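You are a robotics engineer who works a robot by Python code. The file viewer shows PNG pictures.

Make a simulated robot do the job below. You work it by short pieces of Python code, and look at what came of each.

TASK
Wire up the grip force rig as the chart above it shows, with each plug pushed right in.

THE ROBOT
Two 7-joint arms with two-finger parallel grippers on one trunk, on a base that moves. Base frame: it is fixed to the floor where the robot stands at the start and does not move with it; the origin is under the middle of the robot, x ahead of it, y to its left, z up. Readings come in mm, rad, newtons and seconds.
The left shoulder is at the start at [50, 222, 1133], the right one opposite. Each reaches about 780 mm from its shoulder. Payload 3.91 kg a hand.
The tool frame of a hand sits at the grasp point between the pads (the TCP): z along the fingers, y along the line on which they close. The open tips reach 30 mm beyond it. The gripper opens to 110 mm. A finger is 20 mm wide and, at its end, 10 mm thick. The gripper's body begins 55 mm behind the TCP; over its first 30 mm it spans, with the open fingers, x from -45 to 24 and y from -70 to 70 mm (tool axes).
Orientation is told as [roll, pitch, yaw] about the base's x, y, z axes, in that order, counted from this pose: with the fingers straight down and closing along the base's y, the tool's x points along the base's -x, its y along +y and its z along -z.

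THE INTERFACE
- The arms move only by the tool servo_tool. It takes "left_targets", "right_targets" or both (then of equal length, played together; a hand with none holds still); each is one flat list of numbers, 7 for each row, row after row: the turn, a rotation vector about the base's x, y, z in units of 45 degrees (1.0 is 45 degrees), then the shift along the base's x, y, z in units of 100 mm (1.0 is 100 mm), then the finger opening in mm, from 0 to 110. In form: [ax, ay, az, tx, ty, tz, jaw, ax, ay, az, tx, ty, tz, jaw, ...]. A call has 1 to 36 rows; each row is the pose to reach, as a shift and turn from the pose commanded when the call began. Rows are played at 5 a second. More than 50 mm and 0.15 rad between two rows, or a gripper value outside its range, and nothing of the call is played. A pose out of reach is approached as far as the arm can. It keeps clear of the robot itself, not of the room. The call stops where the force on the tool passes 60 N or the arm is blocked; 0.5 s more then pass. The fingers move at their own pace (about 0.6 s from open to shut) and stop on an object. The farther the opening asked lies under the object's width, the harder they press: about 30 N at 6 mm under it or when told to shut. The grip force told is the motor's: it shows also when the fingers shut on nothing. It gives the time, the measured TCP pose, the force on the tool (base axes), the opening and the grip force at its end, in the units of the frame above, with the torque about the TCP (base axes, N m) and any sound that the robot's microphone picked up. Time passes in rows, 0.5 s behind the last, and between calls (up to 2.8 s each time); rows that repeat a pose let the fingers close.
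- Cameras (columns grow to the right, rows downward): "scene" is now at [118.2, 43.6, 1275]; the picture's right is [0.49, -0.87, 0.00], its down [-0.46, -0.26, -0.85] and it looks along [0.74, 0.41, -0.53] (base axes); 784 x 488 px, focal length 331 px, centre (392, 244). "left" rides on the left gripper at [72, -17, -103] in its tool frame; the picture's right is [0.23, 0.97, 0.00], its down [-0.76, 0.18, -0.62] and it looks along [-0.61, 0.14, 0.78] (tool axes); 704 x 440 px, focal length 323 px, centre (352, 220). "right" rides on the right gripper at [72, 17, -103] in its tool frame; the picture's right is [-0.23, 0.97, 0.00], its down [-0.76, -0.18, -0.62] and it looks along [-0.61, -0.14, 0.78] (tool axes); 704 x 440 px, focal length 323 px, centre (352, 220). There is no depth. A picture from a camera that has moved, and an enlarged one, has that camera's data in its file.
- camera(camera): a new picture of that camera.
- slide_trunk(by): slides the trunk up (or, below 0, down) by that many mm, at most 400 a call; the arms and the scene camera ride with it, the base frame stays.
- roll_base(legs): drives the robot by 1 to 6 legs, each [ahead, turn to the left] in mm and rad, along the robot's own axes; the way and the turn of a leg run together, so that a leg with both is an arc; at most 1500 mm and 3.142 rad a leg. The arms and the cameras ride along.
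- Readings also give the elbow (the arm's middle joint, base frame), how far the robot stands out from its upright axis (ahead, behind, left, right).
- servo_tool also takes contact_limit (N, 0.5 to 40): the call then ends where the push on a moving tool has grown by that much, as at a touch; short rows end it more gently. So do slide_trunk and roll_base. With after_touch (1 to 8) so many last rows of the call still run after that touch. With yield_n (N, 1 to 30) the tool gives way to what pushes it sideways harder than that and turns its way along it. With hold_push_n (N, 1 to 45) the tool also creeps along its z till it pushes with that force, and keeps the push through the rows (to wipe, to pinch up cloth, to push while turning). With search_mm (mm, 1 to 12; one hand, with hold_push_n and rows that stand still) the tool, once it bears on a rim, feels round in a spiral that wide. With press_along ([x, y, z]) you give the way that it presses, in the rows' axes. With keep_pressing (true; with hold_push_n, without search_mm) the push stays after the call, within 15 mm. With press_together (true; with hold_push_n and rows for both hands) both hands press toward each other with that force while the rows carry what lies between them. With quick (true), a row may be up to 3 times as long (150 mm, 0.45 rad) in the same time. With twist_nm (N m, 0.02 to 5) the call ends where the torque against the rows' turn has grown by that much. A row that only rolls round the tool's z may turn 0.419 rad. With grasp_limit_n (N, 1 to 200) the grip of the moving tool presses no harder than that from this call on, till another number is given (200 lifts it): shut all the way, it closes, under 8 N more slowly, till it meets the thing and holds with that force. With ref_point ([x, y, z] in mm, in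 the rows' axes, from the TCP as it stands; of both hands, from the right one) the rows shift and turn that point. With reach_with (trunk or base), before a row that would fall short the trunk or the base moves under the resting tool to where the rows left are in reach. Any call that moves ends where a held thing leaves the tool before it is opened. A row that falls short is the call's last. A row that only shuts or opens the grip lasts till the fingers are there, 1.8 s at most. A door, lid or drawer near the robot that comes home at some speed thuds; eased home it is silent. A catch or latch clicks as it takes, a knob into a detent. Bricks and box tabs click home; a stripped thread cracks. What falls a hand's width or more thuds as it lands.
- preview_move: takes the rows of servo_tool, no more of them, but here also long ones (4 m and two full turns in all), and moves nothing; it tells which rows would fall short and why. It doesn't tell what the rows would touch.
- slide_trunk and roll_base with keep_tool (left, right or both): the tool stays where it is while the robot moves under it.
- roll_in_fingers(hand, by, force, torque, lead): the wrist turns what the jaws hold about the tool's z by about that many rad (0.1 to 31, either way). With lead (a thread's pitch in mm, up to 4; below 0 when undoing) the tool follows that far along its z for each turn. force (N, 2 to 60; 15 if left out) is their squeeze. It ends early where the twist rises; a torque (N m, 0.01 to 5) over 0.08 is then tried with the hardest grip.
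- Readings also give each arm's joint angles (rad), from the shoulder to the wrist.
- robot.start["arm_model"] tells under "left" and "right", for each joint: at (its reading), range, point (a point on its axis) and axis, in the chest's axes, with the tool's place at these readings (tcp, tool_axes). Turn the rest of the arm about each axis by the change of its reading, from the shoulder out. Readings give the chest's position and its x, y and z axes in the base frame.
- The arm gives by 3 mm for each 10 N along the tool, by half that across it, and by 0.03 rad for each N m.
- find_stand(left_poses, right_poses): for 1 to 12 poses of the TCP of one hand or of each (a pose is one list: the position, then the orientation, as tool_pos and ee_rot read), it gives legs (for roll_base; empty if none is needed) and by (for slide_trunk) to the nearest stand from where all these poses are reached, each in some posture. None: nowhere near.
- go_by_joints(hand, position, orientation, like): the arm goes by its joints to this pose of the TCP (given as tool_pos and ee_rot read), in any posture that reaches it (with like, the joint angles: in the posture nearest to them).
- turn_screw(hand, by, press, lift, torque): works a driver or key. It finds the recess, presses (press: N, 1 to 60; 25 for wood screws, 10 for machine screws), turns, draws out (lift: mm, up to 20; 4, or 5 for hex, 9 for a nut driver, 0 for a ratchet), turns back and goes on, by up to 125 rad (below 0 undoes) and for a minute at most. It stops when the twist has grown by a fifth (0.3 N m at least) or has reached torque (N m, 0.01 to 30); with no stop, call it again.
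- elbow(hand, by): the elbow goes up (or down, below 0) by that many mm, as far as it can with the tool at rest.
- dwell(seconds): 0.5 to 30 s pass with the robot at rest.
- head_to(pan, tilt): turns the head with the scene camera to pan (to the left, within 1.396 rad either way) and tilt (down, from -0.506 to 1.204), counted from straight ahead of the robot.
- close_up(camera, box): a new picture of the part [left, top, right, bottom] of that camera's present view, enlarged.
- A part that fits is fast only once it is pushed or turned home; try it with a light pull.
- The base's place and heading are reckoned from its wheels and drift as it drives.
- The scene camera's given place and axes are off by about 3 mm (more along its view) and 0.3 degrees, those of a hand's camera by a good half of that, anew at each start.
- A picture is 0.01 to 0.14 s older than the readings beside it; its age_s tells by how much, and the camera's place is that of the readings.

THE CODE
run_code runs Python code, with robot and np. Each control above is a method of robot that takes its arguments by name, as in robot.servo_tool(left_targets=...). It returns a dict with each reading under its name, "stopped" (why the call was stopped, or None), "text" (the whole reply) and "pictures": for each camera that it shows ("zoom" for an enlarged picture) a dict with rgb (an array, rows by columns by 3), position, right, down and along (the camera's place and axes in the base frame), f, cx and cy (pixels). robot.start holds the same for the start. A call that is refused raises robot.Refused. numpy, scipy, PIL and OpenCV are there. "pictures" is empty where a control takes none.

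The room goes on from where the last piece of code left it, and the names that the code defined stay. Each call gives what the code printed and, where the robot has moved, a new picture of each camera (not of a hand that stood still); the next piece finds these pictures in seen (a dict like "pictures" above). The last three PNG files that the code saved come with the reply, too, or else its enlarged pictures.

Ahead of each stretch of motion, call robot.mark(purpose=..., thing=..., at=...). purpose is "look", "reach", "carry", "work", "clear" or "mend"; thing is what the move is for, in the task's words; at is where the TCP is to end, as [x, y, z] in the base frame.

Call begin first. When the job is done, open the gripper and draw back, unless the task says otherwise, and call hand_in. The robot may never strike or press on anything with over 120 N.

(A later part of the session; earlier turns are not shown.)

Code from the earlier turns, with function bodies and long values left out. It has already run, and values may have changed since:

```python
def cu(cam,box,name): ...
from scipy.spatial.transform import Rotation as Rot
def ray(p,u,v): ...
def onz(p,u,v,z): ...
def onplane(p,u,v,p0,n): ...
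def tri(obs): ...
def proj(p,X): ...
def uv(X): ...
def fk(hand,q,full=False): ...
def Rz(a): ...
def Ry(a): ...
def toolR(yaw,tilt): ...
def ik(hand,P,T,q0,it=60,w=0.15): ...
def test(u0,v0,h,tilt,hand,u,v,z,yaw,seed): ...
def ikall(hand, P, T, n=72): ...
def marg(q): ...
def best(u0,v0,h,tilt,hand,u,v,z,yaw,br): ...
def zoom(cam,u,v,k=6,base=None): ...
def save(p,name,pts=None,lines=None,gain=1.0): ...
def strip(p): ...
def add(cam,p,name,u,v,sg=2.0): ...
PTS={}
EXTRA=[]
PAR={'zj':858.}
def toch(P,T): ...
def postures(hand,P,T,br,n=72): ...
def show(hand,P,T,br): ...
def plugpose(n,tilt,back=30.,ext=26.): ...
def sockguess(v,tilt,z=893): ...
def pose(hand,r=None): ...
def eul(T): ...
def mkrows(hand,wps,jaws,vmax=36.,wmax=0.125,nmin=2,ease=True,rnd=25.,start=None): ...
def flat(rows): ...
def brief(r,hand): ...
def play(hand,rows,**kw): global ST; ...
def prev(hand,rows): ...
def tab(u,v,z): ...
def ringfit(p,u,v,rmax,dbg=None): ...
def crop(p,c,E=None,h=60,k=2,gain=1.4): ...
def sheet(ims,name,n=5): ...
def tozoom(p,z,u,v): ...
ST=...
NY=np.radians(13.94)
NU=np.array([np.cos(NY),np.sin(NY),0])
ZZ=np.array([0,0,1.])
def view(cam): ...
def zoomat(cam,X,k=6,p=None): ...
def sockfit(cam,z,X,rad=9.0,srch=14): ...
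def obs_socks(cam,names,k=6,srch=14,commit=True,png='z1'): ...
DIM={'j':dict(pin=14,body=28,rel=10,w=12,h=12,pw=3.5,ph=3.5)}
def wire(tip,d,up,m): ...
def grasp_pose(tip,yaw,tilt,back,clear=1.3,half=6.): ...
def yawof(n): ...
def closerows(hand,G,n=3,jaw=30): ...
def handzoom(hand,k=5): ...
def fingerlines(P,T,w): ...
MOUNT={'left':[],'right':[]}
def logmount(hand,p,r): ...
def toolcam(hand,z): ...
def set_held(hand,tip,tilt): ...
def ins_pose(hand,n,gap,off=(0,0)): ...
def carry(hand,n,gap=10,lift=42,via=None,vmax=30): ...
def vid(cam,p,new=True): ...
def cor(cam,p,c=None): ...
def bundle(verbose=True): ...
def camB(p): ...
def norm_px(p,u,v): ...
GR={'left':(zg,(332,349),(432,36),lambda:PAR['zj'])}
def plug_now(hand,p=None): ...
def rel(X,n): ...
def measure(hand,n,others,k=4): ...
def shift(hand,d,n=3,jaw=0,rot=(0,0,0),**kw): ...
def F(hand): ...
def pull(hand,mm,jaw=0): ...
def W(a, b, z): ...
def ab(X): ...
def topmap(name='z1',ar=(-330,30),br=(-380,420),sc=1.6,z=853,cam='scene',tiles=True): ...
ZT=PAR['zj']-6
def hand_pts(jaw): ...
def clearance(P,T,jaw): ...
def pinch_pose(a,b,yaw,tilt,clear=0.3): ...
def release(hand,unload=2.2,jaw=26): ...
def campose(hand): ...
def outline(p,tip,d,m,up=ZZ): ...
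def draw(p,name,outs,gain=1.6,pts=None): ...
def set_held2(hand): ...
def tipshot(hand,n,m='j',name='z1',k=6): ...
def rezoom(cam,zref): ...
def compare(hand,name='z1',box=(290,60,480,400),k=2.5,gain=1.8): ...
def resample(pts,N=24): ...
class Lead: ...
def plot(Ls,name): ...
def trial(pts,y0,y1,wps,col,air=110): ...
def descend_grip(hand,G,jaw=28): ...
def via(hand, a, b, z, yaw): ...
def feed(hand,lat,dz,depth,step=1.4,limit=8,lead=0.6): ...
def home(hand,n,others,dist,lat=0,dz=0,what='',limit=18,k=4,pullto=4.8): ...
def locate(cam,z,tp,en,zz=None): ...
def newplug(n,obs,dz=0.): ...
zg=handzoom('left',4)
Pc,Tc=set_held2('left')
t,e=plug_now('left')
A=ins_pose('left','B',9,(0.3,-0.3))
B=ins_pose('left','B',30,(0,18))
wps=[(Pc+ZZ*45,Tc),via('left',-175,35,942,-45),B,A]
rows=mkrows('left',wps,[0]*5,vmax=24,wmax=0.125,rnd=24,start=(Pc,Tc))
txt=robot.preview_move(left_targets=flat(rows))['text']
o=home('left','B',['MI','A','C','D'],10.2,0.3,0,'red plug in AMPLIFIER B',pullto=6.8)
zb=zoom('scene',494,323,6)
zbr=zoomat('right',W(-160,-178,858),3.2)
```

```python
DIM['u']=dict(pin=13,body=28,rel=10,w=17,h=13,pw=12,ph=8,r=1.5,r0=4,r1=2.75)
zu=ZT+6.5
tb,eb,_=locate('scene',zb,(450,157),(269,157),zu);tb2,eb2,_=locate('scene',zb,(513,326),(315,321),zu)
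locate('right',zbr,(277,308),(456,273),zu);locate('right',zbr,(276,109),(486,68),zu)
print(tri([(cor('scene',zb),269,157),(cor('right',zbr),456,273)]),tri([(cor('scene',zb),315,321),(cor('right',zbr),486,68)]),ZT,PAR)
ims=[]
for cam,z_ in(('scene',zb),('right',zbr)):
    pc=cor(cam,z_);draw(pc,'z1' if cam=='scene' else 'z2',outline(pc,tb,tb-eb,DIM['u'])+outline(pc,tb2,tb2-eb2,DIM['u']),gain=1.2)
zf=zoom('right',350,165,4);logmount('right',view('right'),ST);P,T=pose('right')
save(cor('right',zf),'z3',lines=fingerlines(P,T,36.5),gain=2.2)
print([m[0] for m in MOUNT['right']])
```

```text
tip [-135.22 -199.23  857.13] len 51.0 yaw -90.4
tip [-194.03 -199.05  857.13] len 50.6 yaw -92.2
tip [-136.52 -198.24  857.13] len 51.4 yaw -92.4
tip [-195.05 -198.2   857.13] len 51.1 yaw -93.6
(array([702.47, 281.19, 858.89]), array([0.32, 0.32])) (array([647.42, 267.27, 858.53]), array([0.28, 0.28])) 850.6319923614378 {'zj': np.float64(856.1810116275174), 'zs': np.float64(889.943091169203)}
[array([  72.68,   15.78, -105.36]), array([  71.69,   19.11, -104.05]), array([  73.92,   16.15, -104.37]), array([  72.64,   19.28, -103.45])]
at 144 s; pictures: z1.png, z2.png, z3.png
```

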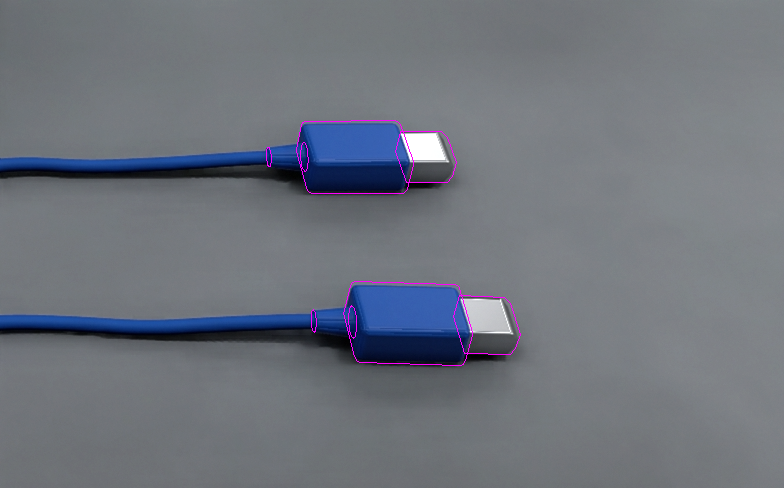

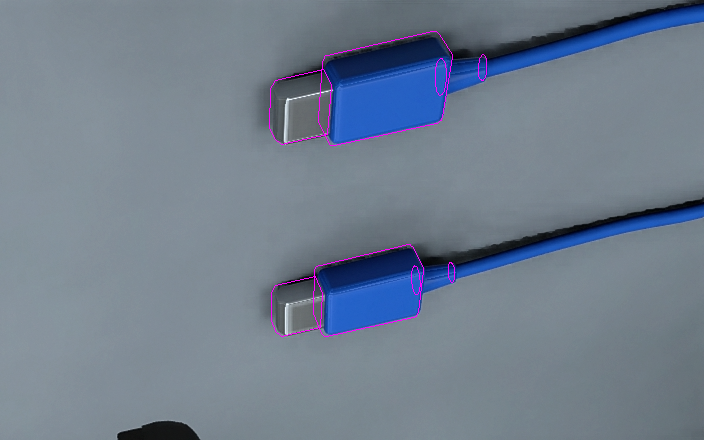

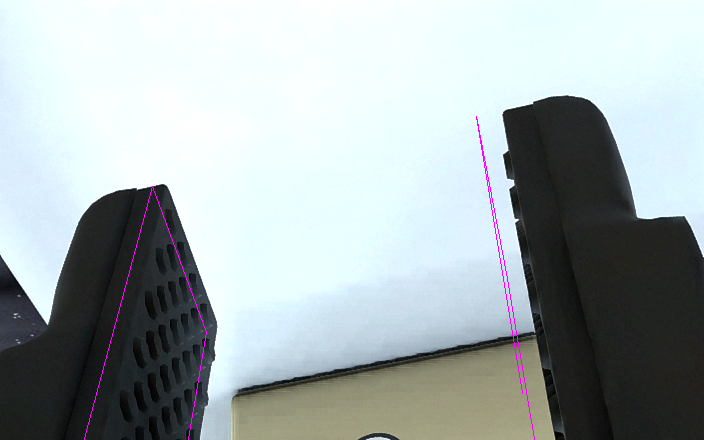

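```python
DIM['u'].update(w=16.4,h=12.4,pin=13)
tcR=toolcam('right',zf)
for nm,(u,v),y in(('Rft1',(163,184),-18.9),('Rft2',(503,110),18.9)):
    add('right',tcR,nm,u,v,2);PTS[nm]=np.array([10,y,30.])
EXTRA.append(lambda P,K:np.r_[((P['Rft1']+P['Rft2'])/2-[10,0,30])/[0.7,0.2,0.7],(P['Rft2']-P['Rft1']-[0,37.8,0])/[0.2,0.6,0.2]])
obs_socks('right',['D','P','LD'],k=6,srch=18,png='z0')
newplug('b1',[('scene',zb,(450,157),(269,157)),('right',zbr,(277,308),(456,273))],dz=0.3)
newplug('b2',[('scene',zb,(513,326),(315,321)),('right',zbr,(276,109),(486,68))],dz=0.3)
bundle()
Pr,Tr=campose('right');print(Pr,pose('right')[0])
G=grasp_pose(PTS['b1t'],yawof('b1'),0.3,28.5,clear=1.0,half=6.3)
rowsR=mkrows('right',[(G[0]+[0,0,58],G[1]),(G[0]+[0,0,7],G[1])],[36,32,32],vmax=28,wmax=0.13,rnd=26,start=(Pr,Tr))
Pc,Tc=campose('left')
parkL=(W(-240,285,1045),toolR(NY,0.3))
rowsL=mkrows('left',[(Pc+[0,0,48]-NU*16,Tc),parkL],[25,25,25],vmax=32,rnd=40,start=(Pc,Tc))
n=max(len(rowsR),len(rowsL));pad=lambda r_:np.vstack([r_]+[r_[-1:]]*(n-len(r_)));print(len(rowsR),len(rowsL))
txt=robot.preview_move(left_targets=flat(pad(rowsL)),right_targets=flat(pad(rowsR)))['text'];print(txt)
if 'every row is in reach' in txt:
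    robot.mark(purpose='clear',thing='red plug in AMPLIFIER B',at=[float(x) for x in Pc])
    release('left',2.3,jaw=25)
    robot.mark(purpose='reach',thing='blue lead, first plug (the left hand draws back)',at=[float(x) for x in G[0]])
    ST=robot.servo_tool(left_targets=flat(pad(rowsL)),right_targets=flat(pad(rowsR)));brief(ST,'right');brief(ST,'left')
    z=handzoom('right',3);pc=cor('right',z);draw(pc,'z1',outline(pc,PTS['b1t'],PTS['b1t']-PTS['b1e'],DIM['u']),gain=1.1)
    Pr,Tr=campose('right');print(Pr-G[0],np.round(eul(Tr),4).tolist(),np.round(eul(G[1]),4).tolist())
```

```text
right D shift [ 4.46 -1.74] pts 89 scale 0.005
right P shift [ 4.64 -1.6 ] pts 89 scale 0.003
right LD shift [ 5.13 -0.91] pts 90 scale 0.004
b1 [-135.52 -198.85  856.44] 51.0 -91.4
b2 [-194.33 -198.72  856.45] 50.7 -93.0
scene [ 0.91  0.6  -4.14] [-0.03 -0.15  0.07] sd [0.83 1.19 0.8 ]
left [-0.28 -0.25  4.37] [0.15 0.05 0.06] sd [0.29 0.63 0.49]
right [ 0.49 -0.57  4.53] [-0.01 -0.1  -0.06] sd [0.61 0.79 0.89]
{'zj': (856.14, 0.75), 'zs': (889.81, 0.72)} cost 52.5
rms 0.21133808596576276 []
[ 629.73  134.41 1044.42] [ 629.9  133.2 1044.9]
16 14
every row is in reach
stopped None | t 145.7 | left [760.2, 506.1, 915.8] [-0.006, -0.352, 0.245] F [-0.4, -0.3, -0.5] M [0.0, 0.01, 0.02] w 24.8 0.0 q [1.709, 0.155, -2.009, 1.007, 1.641, -1.058, 0.887]
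   > left joints allow a turn about the tool's z of: [3.84, -2.094]
stopped None | t 149.4 | right [707.4, 268.5, 889.9] [-0.004, -0.305, -1.349] F [-0.5, 0.2, -0.2] M [-0.01, 0.0, 0.01] w 32.1 0.1 q [1.489, 0.372, -1.663, 1.302, 1.356, -1.686, 2.529]
   > left joints allow a turn about the tool's z of: [3.84, -2.094]
   > right joints allow a turn about the tool's z of: [0.524, -5.411]
stopped None | t 149.4 | left [497.8, 676.1, 1045.8] [0.005, -0.292, 0.246] F [-0.2, -0.1, 0.2] M [-0.02, -0.03, -0.01] w 24.8 0.1 q [2.272, 1.208, -2.047, 2.1, 1.644, -1.428, 0.86]
   > left joints allow a turn about the tool's z of: [3.84, -2.094]
   > right joints allow a turn about the tool's z of: [0.524, -5.411]
[-1.42  0.62  7.97] [-0.0028, -0.3062, -1.3508] [-0.0, -0.3, -1.3512]
at 149 s; pictures: scene, right, left, z0.png, z1.png
```

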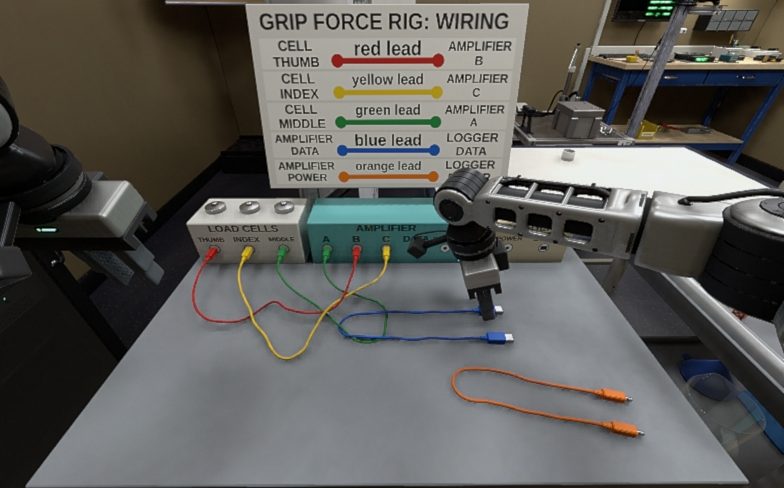

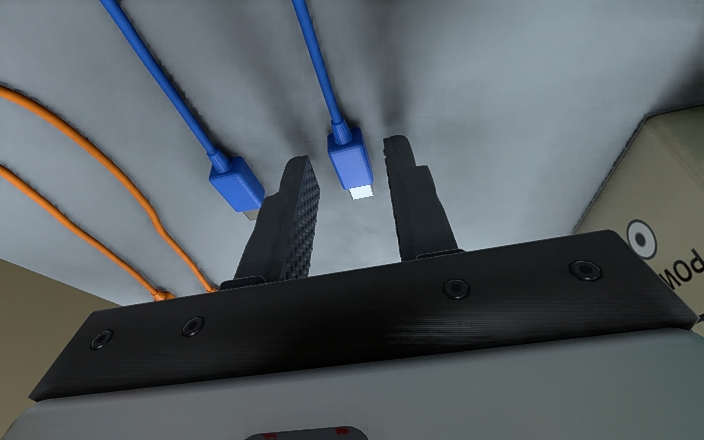

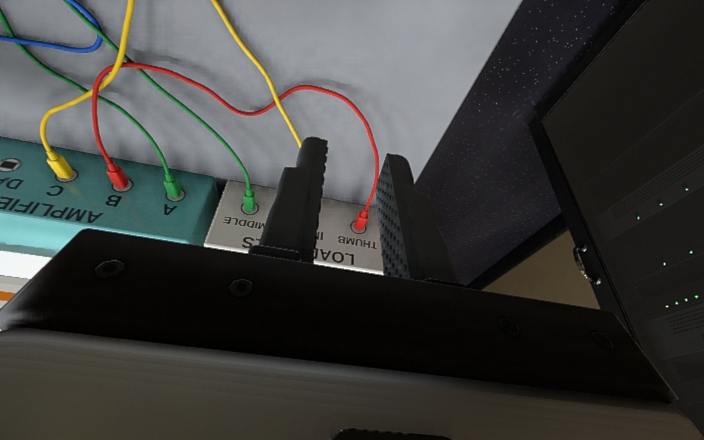

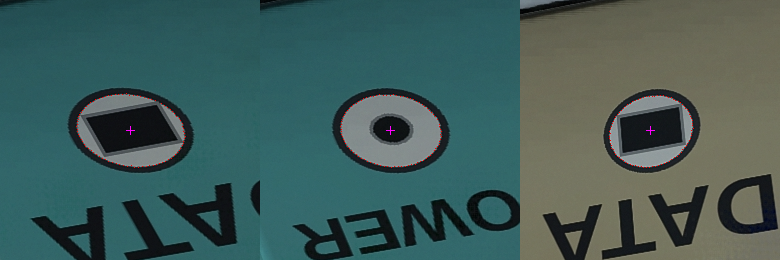

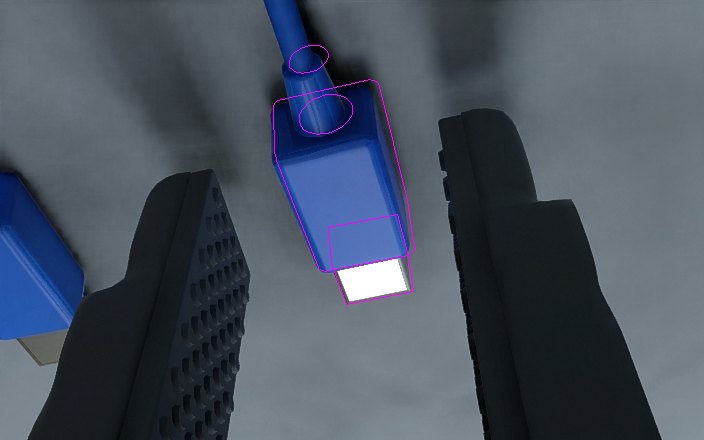

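```python
obs_socks('right',['LP'],k=4,srch=18,png='z0');add('right',z,'b1e',302,64,3);bundle(False)
G=grasp_pose(PTS['b1t'],yawof('b1'),0.305,28.5,clear=1.0,half=6.3)
descend_grip('right',G,jaw=32)
obs_socks('right',['LP'],k=4,srch=18,png='z0');bundle(False)
zg=handzoom('right',4);save(zg,'z1',gain=1.2)
```

```text
right LP shift [-13.59   5.47] pts 90 scale -0.007
to go [ 0.49 -1.04 -7.72]
stopped None | t 150.3 | right [707.3, 267.8, 882.3] [-0.004, -0.305, -1.349] F [0.7, 0.3, 1.4] M [-0.03, -0.04, 0.04] w 32.1 0.0 q [1.475, 0.375, -1.667, 1.302, 1.346, -1.672, 2.529]
   > right joints allow a turn about the tool's z of: [0.524, -5.411]
stopped None | t 150.9 | right [707.3, 267.8, 882.2] [-0.004, -0.305, -1.349] F [-0.1, -0.4, 0.6] M [0.01, -0.01, 0.0] w 14.8 29.9 q [1.475, 0.375, -1.667, 1.302, 1.346, -1.672, 2.529]
   > right joints allow a turn about the tool's z of: [0.524, -5.411]
right LP shift [-1.55  1.07] pts 90 scale 0.007
at 151 s; pictures: scene, right, z0.png, z1.png
```

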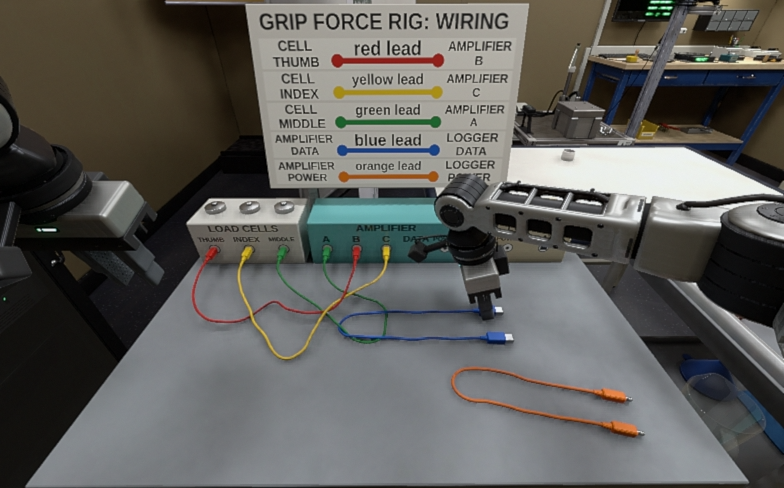

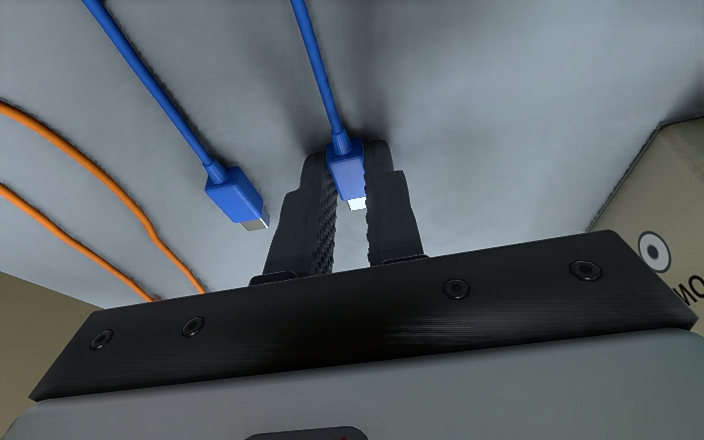

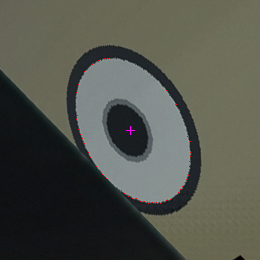

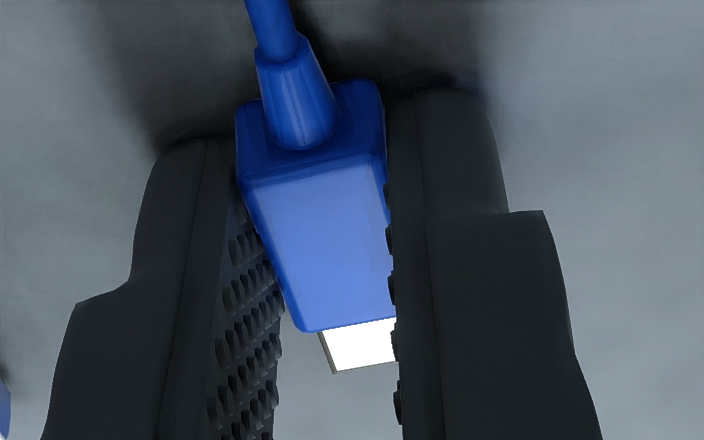

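```python
DIM['u'].update(w=16,h=12)
def usb_inhand(zg,endpx,cornerpx):
    pc=cor('right',zg);Pr,Tr=campose('right');dh=-Tr[:,0].copy();dh[2]=0;dh/=np.linalg.norm(dh);l=np.cross(ZZ,dh)
    zj=PAR['zj'];e=onz(pc,*endpx,zj);c=onz(pc,*cornerpx,zj+4);t=c+dh*1.5+l*6-ZZ*4
    print('len',np.linalg.norm(t-e),'tip',Tr.T@(t-Pr),'end',Tr.T@(e-Pr))
    GR['right']=(zg,tuple(proj(pc,t)),endpx,lambda:PAR['zj'])
    draw(pc,'z2',outline(pc,t,t-e,DIM['u']),gain=1.2)
usb_inhand(zg,(282,48),(333,374))
Pr,Tr=set_held2('right')
A=ins_pose('right','D',9,(0,0));B=ins_pose('right','D',34,(0,10))
wps=[(Pr+ZZ*36,Tr),via('right',-120,-105,915,-40),B,A]
rows=mkrows('right',wps,[0]*5,vmax=24,wmax=0.125,rnd=22,start=(Pr,Tr));print(len(rows))
print(min(clearance(Pr+r_[3:6]*100,Rot.from_rotvec(r_[:3]*np.pi/4).as_matrix()@Tr,16)[0] for r_ in rows))
txt=robot.preview_move(right_targets=flat(rows))['text'];print(txt)
```

```text
len 50.96358836601458 tip [-26.71   0.01  36.47] end [21.89  0.36 21.12]
{'tip': array([-26.71,   0.01,  36.47]), 'tilt': 0.30584643295986735} end [21.89  0.36 21.12]
17
26.871870542042732
every row is in reach
at 151 s; pictures: scene, z2.png
```

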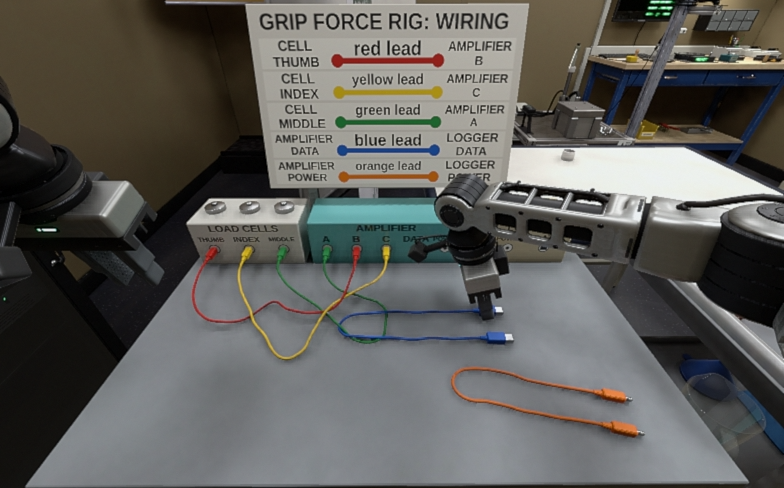

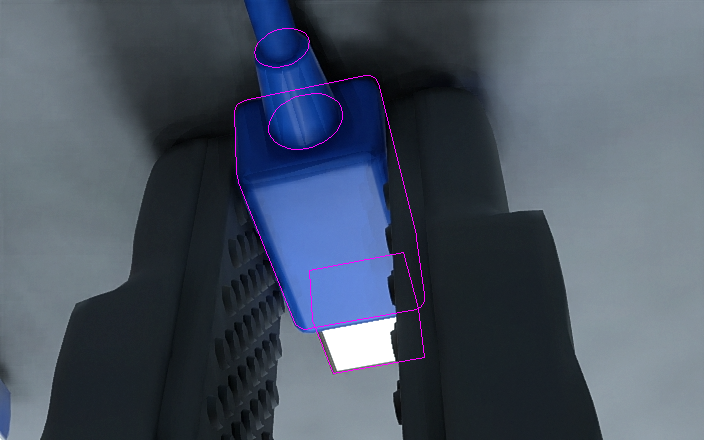

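```python
robot.mark(purpose='carry',thing='blue lead, plug for AMPLIFIER DATA',at=[float(x) for x in A[0]])
play('right',rows)
o=measure('right','D',['B','C','D','P','LP'],k=4)
z=tipshot('right','D',m='u',k=5)
```

```text
stopped None | t 154.8 | right [770.9, 389.4, 916.8] [0.003, -0.304, 0.245] F [-0.4, -0.2, 0.8] M [0.03, -0.05, 0.02] w 14.8 30.0 q [1.503, 0.171, -1.602, 1.023, 1.304, -1.299, 0.888]
   > right joints allow a turn about the tool's z of: [2.094, -3.84]
right B shift [-5.7   7.87] pts 62 scale 0.007
right C shift [-5.49  6.82] pts 59 scale 0.004
right D shift [-5.45  6.3 ] pts 28 scale 0.001
right P shift [-4.95  5.37] pts 65 scale 0.003
right LP shift [-3.12  4.19] pts 89 scale 0.002
tip [-7.97 -0.86 -0.24] end [-58.94  -0.56  -0.17]
at 155 s; pictures: scene, right, z0.png, z1.png, z1r.png
```

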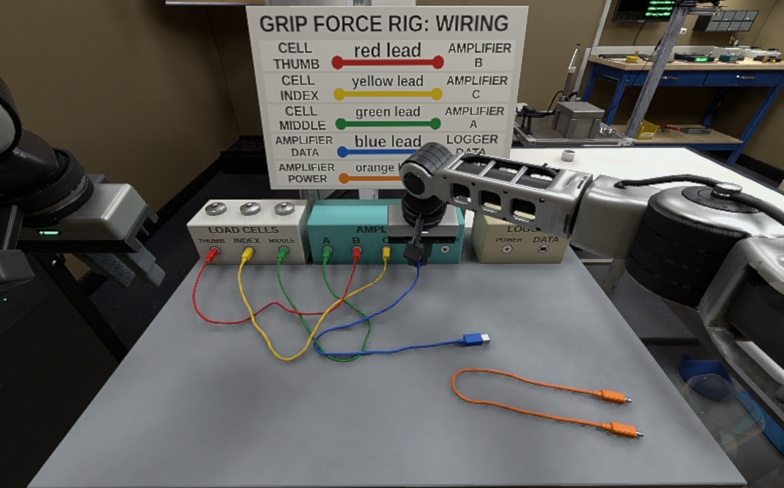

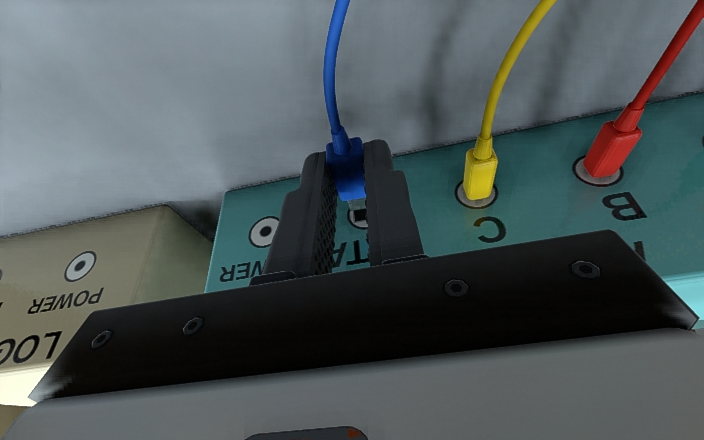

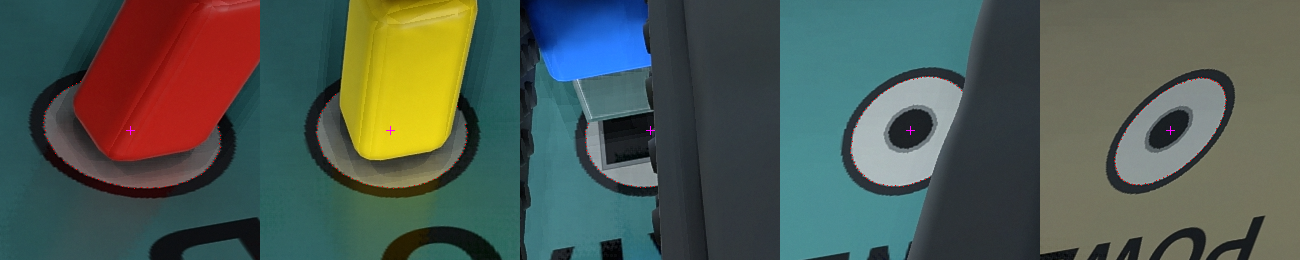

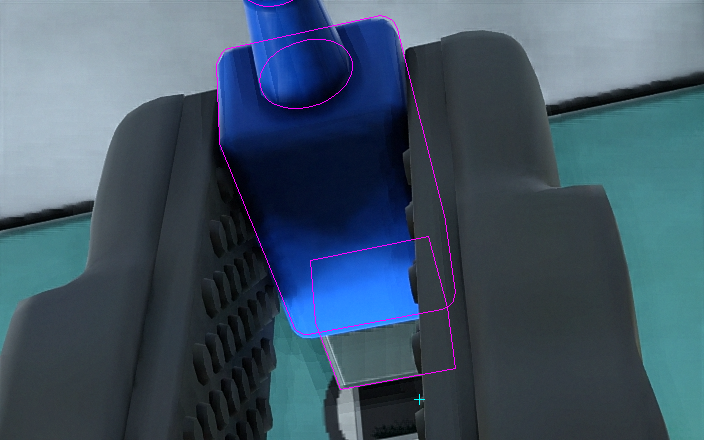

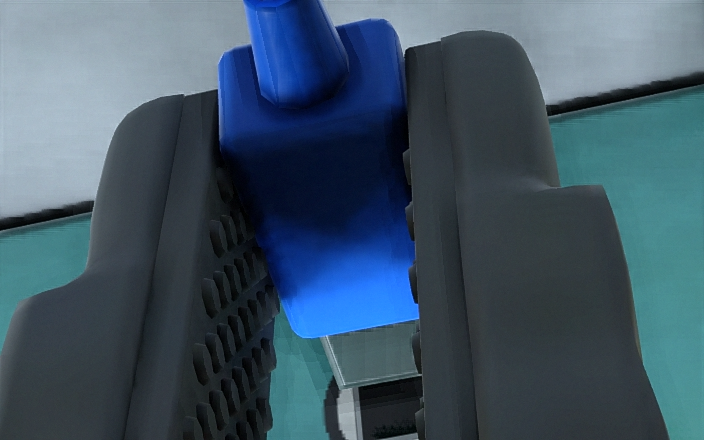

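```python
robot.mark(purpose='carry',thing='blue lead, plug into AMPLIFIER DATA',at=[float(x) for x in ins_pose('right','D',-13)[0]])
shift('right',[5.4,0.7,0.1],n=3,contact_limit=4)
o=measure('right','D',['B','C','P','LP'],k=4)
z=tipshot('right','D',m='u',k=5)
```

```text
stopped None | t 155.9 | right [776.2, 390.2, 917.5] [0.003, -0.304, 0.244] F [0.1, 0.5, 0.0] M [0.04, 0.0, -0.01] w 14.8 30.1 q [1.501, 0.154, -1.599, 0.981, 1.307, -1.297, 0.864]
   > right joints allow a turn about the tool's z of: [2.094, -3.84]
right B shift [-2.14  5.06] pts 61 scale 0.002
right C shift [0.38 4.35] pts 59 scale 0.0
right P shift [3.7  4.15] pts 88 scale 0.001
right LP shift [6.1  4.33] pts 89 scale -0.001
tip [-2.09 -1.36  0.32] end [-53.12  -0.97   0.45]
at 156 s; pictures: scene, right, z0.png, z1.png, z1r.png
```

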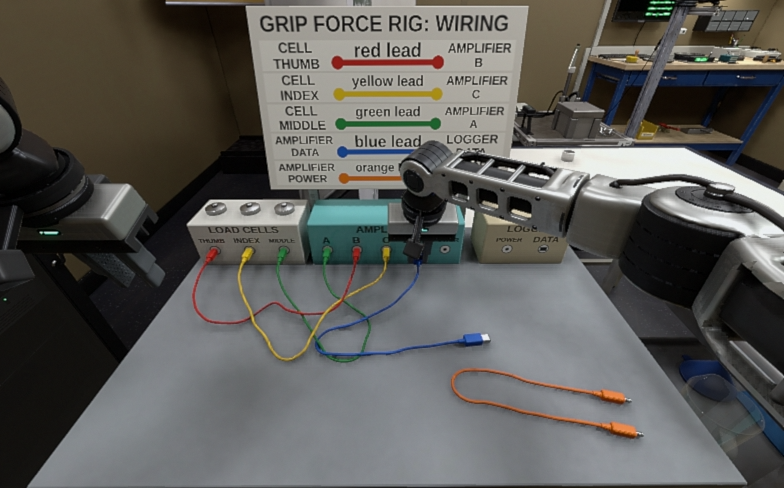

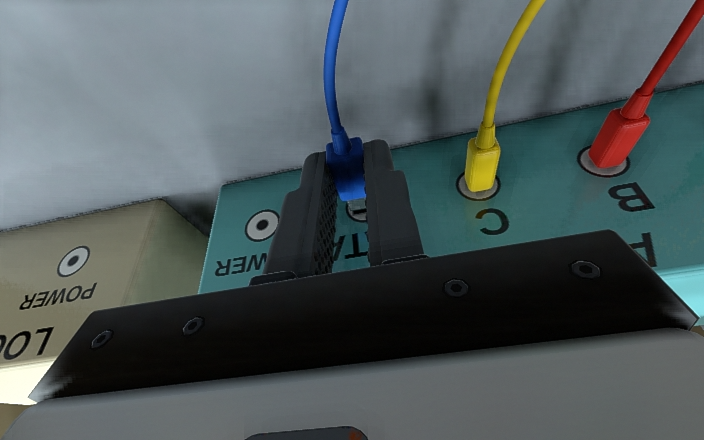

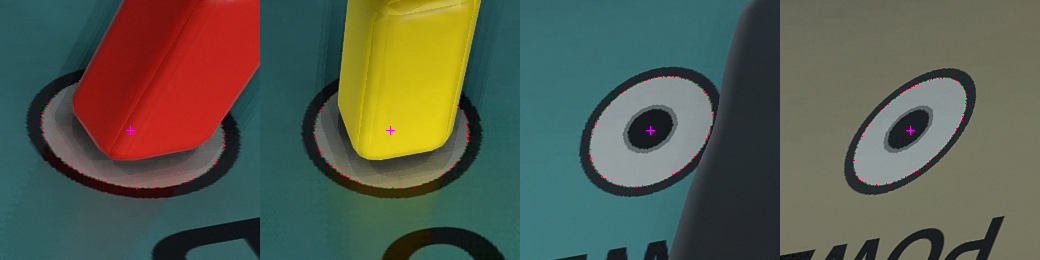

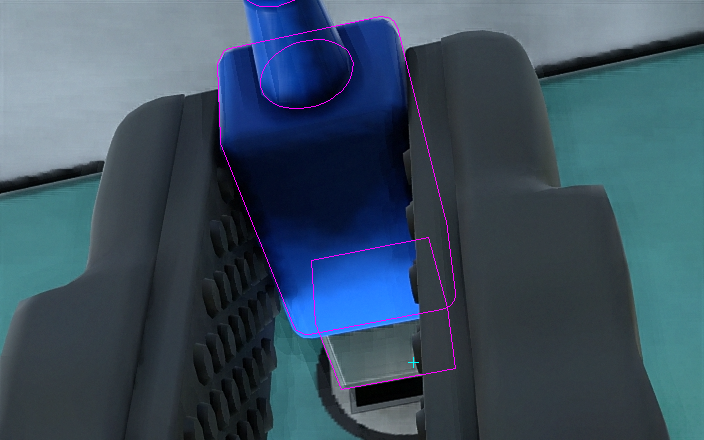

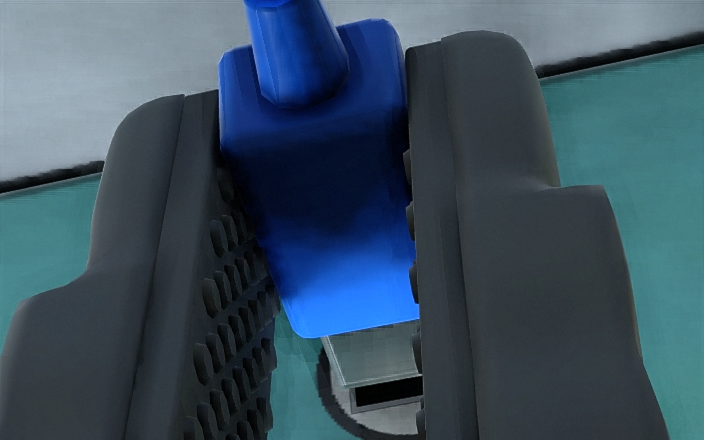

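```python
robot.mark(purpose='work',thing='push blue plug into AMPLIFIER DATA',at=[float(x) for x in ins_pose('right','D',-13)[0]])
feed('right',1.3,-0.4,9.5,step=1.3,limit=9,lead=0.4)
o=measure('right','D',['B','C','P','LP'],k=4)
z=tipshot('right','D',m='u',k=5)
```

```text
stopped None | t 158.0 | right [783.5, 394.3, 916.5] [0.003, -0.298, 0.243] F [-2.5, -2.1, -2.1] M [-0.05, 0.14, -0.03] w 14.8 30.0 q [1.497, 0.115, -1.588, 0.895, 1.318, -1.295, 0.815]
   > right joints allow a turn about the tool's z of: [2.269, -3.84]
F [-2.93 -1.44 -2.1 ]
right B shift [ 2.89 -6.91] pts 55 scale 0.006
right C shift [ 2.73 -6.15] pts 56 scale 0.0
right P shift [ 3.56 -4.85] pts 87 scale 0.0
right LP shift [ 5.54 -3.91] pts 90 scale -0.001
tip [ 6.11  0.22 -0.65] end [-44.93   0.58  -0.22]
at 158 s; pictures: scene, right, z0.png, z1.png, z1r.png
```

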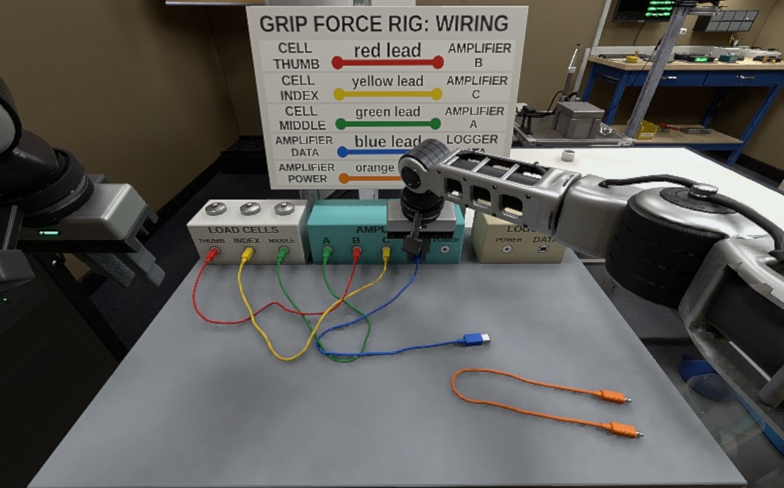

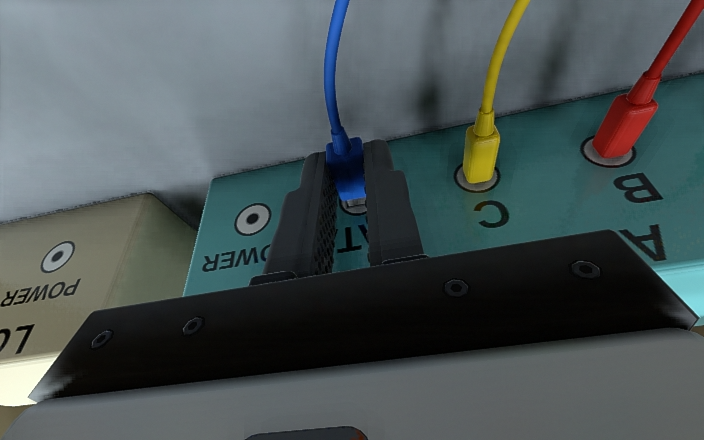

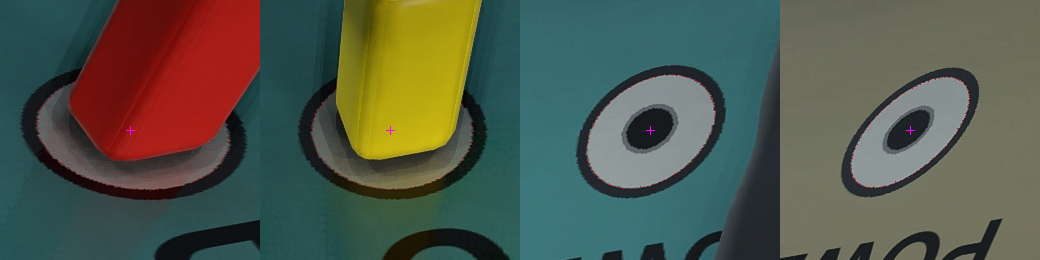

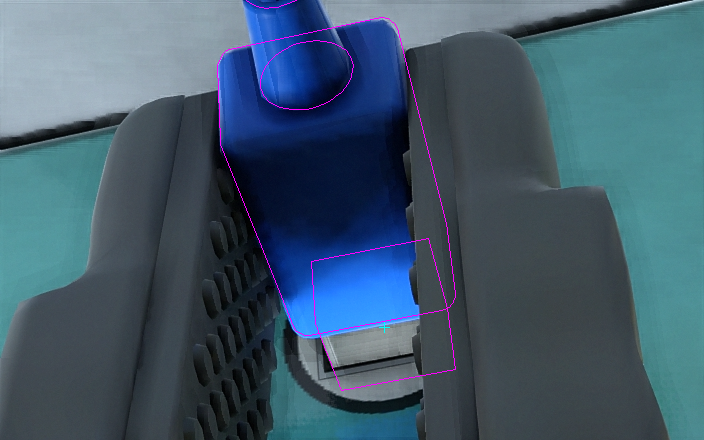

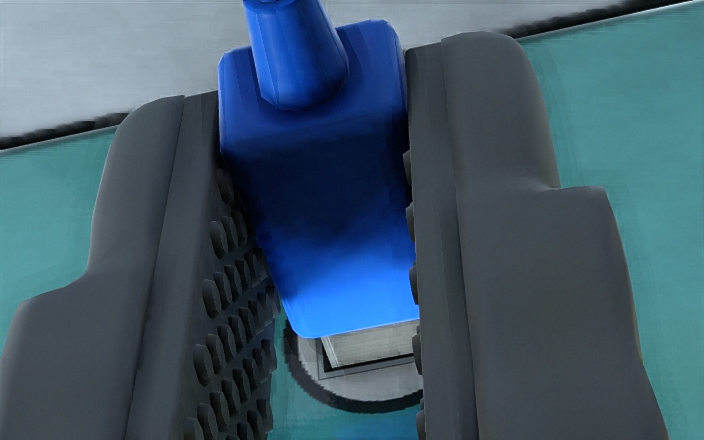

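```python
o=home('right','D',['B','C','P','LP'],10.2,-0.3,-0.4,'blue plug in AMPLIFIER DATA',pullto=6.5)
z=tipshot('right','D',m='u',k=5)
zb=zoom('scene',474,340,6);save(zb,'z2',gain=1.3)
```

```text
stopped None | t 159.7 | right [791.8, 396.9, 915.9] [0.002, -0.292, 0.24] F [-11.1, -6.8, 0.9] M [-0.15, 0.21, -0.11] w 14.8 29.8 q [1.494, 0.073, -1.58, 0.803, 1.325, -1.293, 0.764]
   > right joints allow a turn about the tool's z of: [2.269, -3.665]
   > heard: snap
F [-12.41  -3.93   0.9 ]
right B shift [-16.02   1.14] pts 56 scale -0.006
right C shift [-10.5    0.45] pts 55 scale -0.008
right P shift [-2.25 -0.25] pts 89 scale -0.004
right LP shift [ 3.96 -0.71] pts 90 scale -0.005
tip [13.6   0.24 -0.88] end [-37.47   0.75  -0.16]
stopped None | t 160.7 | right [789.6, 395.9, 915.0] [0.005, -0.314, 0.246] F [8.5, 3.9, -1.5] M [0.1, -0.14, 0.02] w 14.8 29.9 q [1.511, 0.106, -1.623, 0.874, 1.34, -1.26, 0.808]
   > right joints allow a turn about the tool's z of: [2.269, -3.84]
F [ 8.7   1.16 -2.26]
right B shift [-2.2  -0.55] pts 55 scale 0.005
right C shift [-2.18 -0.85] pts 59 scale 0.002
right P shift [-2.69 -1.24] pts 87 scale 0.003
right LP shift [-3.46 -1.46] pts 89 scale 0.003
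tip [13.44  0.19 -0.68] end [-37.63   0.49  -1.13]
at 161 s; pictures: scene, right, z1.png, z1r.png, z2.png
```

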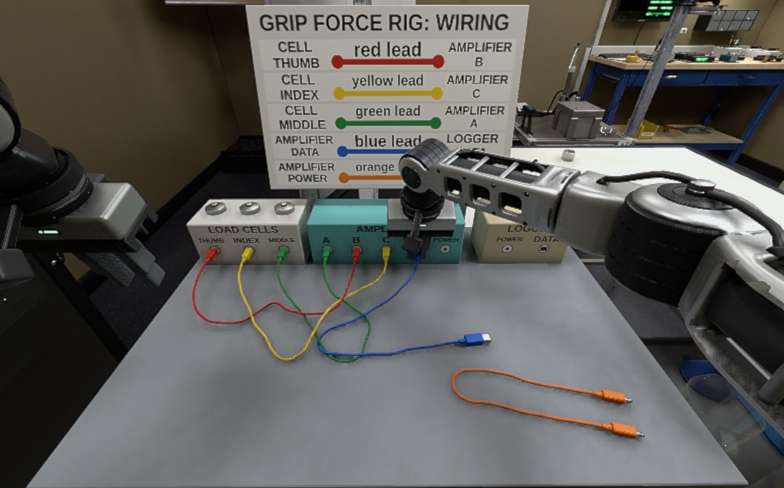

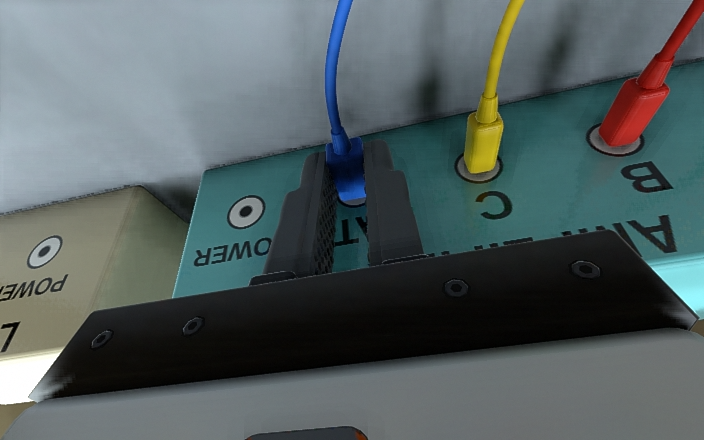

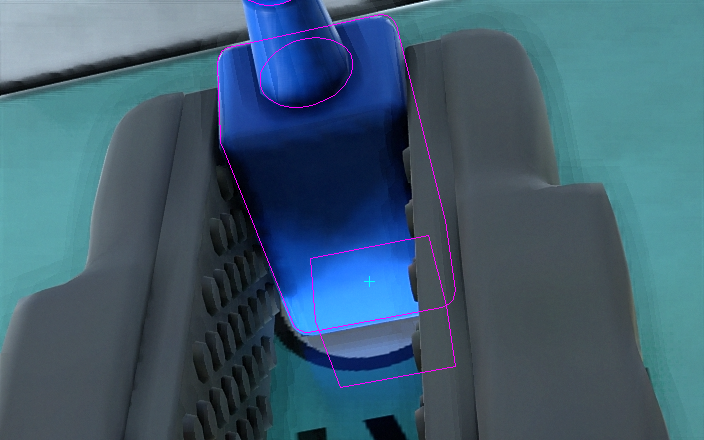

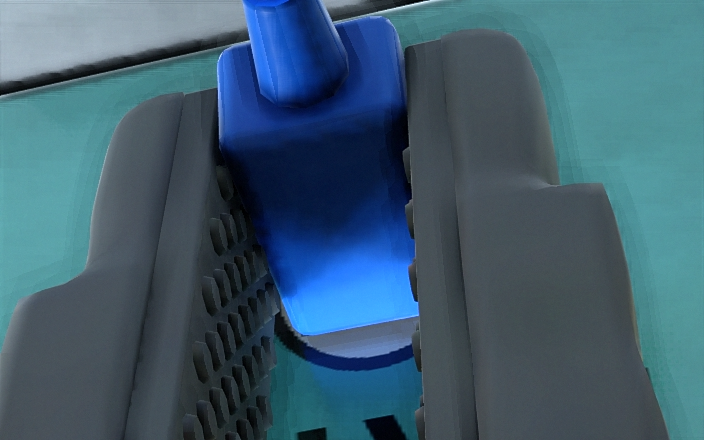

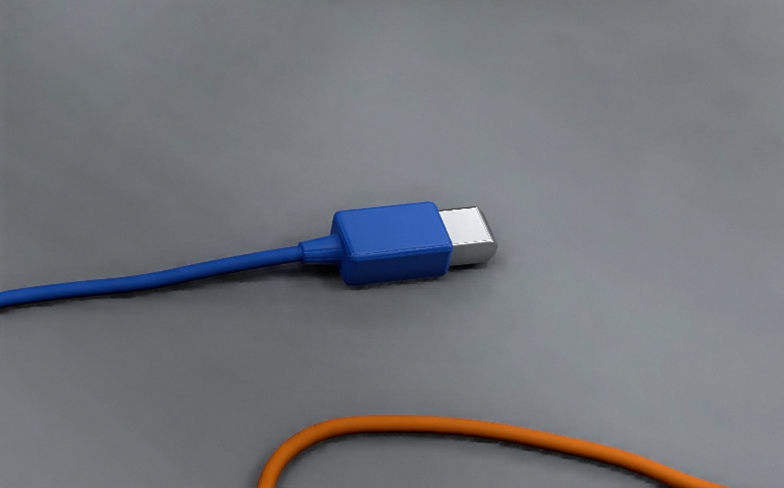

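```python
t,e,yw=locate('scene',zb,(492,235),(302,252))
G=grasp_pose(t,yw,0.3,28.5,clear=1.0,half=6)
print('margins',marg(postures('right',*G,-1)).max())
Pr,Tr=campose('right')
wps=[(Pr+[0,0,44]-NU*14,Tr),(G[0]+[0,0,58],G[1]),(G[0]+[0,0,7],G[1])]
rows=mkrows('right',wps,[29,32,32,32],vmax=30,wmax=0.135,rnd=26,start=(Pr,Tr));print(len(rows))
txt=robot.preview_move(right_targets=flat(rows))['text'];print(txt)
if 'every row is in reach' in txt:
    robot.mark(purpose='clear',thing='blue plug in AMPLIFIER DATA',at=[float(x) for x in Pr])
    release('right',3.0,jaw=29)
    robot.mark(purpose='reach',thing='blue lead, second plug',at=[float(x) for x in G[0]])
    play('right',rows)
    z=handzoom('right',3);pc=cor('right',z);draw(pc,'z1',outline(pc,t,t-e,DIM['u']),gain=1.1)
    Pr,Tr=campose('right');print(Pr-G[0],np.round(eul(Tr),4).tolist(),np.round(eul(G[1]),4).tolist())
```

```text
tip [-190.72 -164.24  856.32] len 50.8 yaw -84.2
margins 0.321951942400756
16
every row is in reach
stopped None | t 161.6 | right [789.8, 395.3, 915.8] [0.004, -0.305, 0.243] F [0.0, 0.5, 0.1] M [0.0, 0.0, -0.05] w 28.5 0.0 q [1.51, 0.099, -1.618, 0.857, 1.347, -1.269, 0.796]
   > right joints allow a turn about the tool's z of: [2.269, -3.665]
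stopped None | t 165.3 | right [641.0, 287.0, 890.5] [-0.003, -0.289, -1.226] F [-0.6, -0.2, 0.0] M [0.02, 0.05, 0.0] w 32.1 0.1 q [1.499, 0.408, -1.679, 1.606, 1.372, -1.698, 2.672]
   > right joints allow a turn about the tool's z of: [0.349, -5.585]
[-0.97 -0.39  6.  ] [-0.0045, -0.2888, -1.2258] [0.0, -0.3, -1.2268]
at 165 s; pictures: scene, right, z1.png
```

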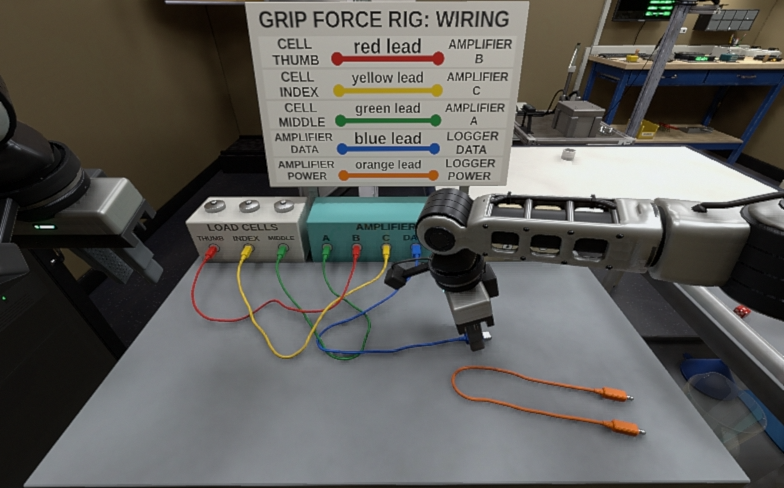

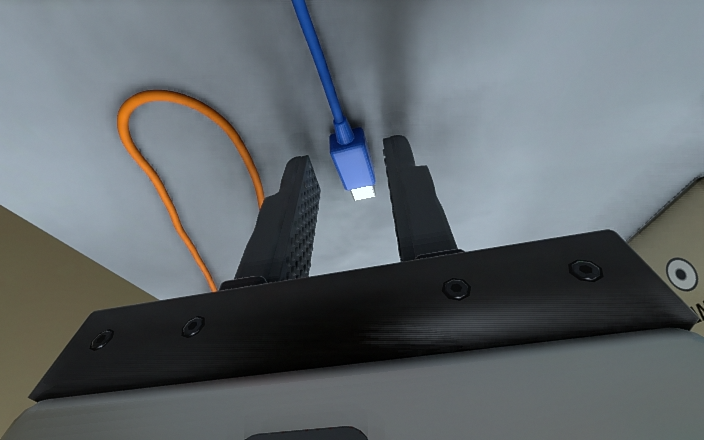

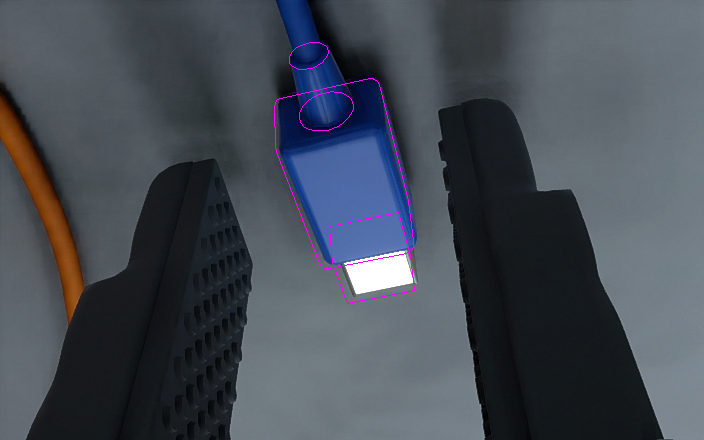

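```python
obs_socks('right',['LP'],k=4,srch=18,png='z0');bundle(False)
e=onz(cor('right',z),310,55,PAR['zj']);d=np.array([np.cos(yw+0.012),np.sin(yw+0.012),0]);t=e+d*50.5
G=grasp_pose(t,yw,0.289,28.5,clear=1.0,half=6)
descend_grip('right',G,jaw=32)
obs_socks('right',['LP'],k=4,srch=18,png='z0');bundle(False)
zg=handzoom('right',4);save(zg,'z1',gain=1.2)
```

```text
right LP shift [-2.18 -6.99] pts 90 scale -0.001
to go [ 1.76  0.27 -6.79]
stopped None | t 166.2 | right [641.4, 287.0, 884.4] [-0.003, -0.289, -1.224] F [1.2, 0.5, 0.3] M [-0.03, 0.0, 0.01] w 32.1 0.1 q [1.489, 0.408, -1.684, 1.599, 1.361, -1.686, 2.669]
   > right joints allow a turn about the tool's z of: [0.349, -5.585]
stopped None | t 166.8 | right [641.5, 286.8, 884.3] [-0.004, -0.287, -1.224] F [0.4, -0.5, 0.4] M [0.02, 0.03, -0.02] w 14.9 29.5 q [1.489, 0.408, -1.684, 1.599, 1.361, -1.686, 2.667]
   > right joints allow a turn about the tool's z of: [0.349, -5.585]
right LP shift [-1.31 -1.29] pts 90 scale 0.006
at 167 s; pictures: scene, right, z0.png, z1.png
```

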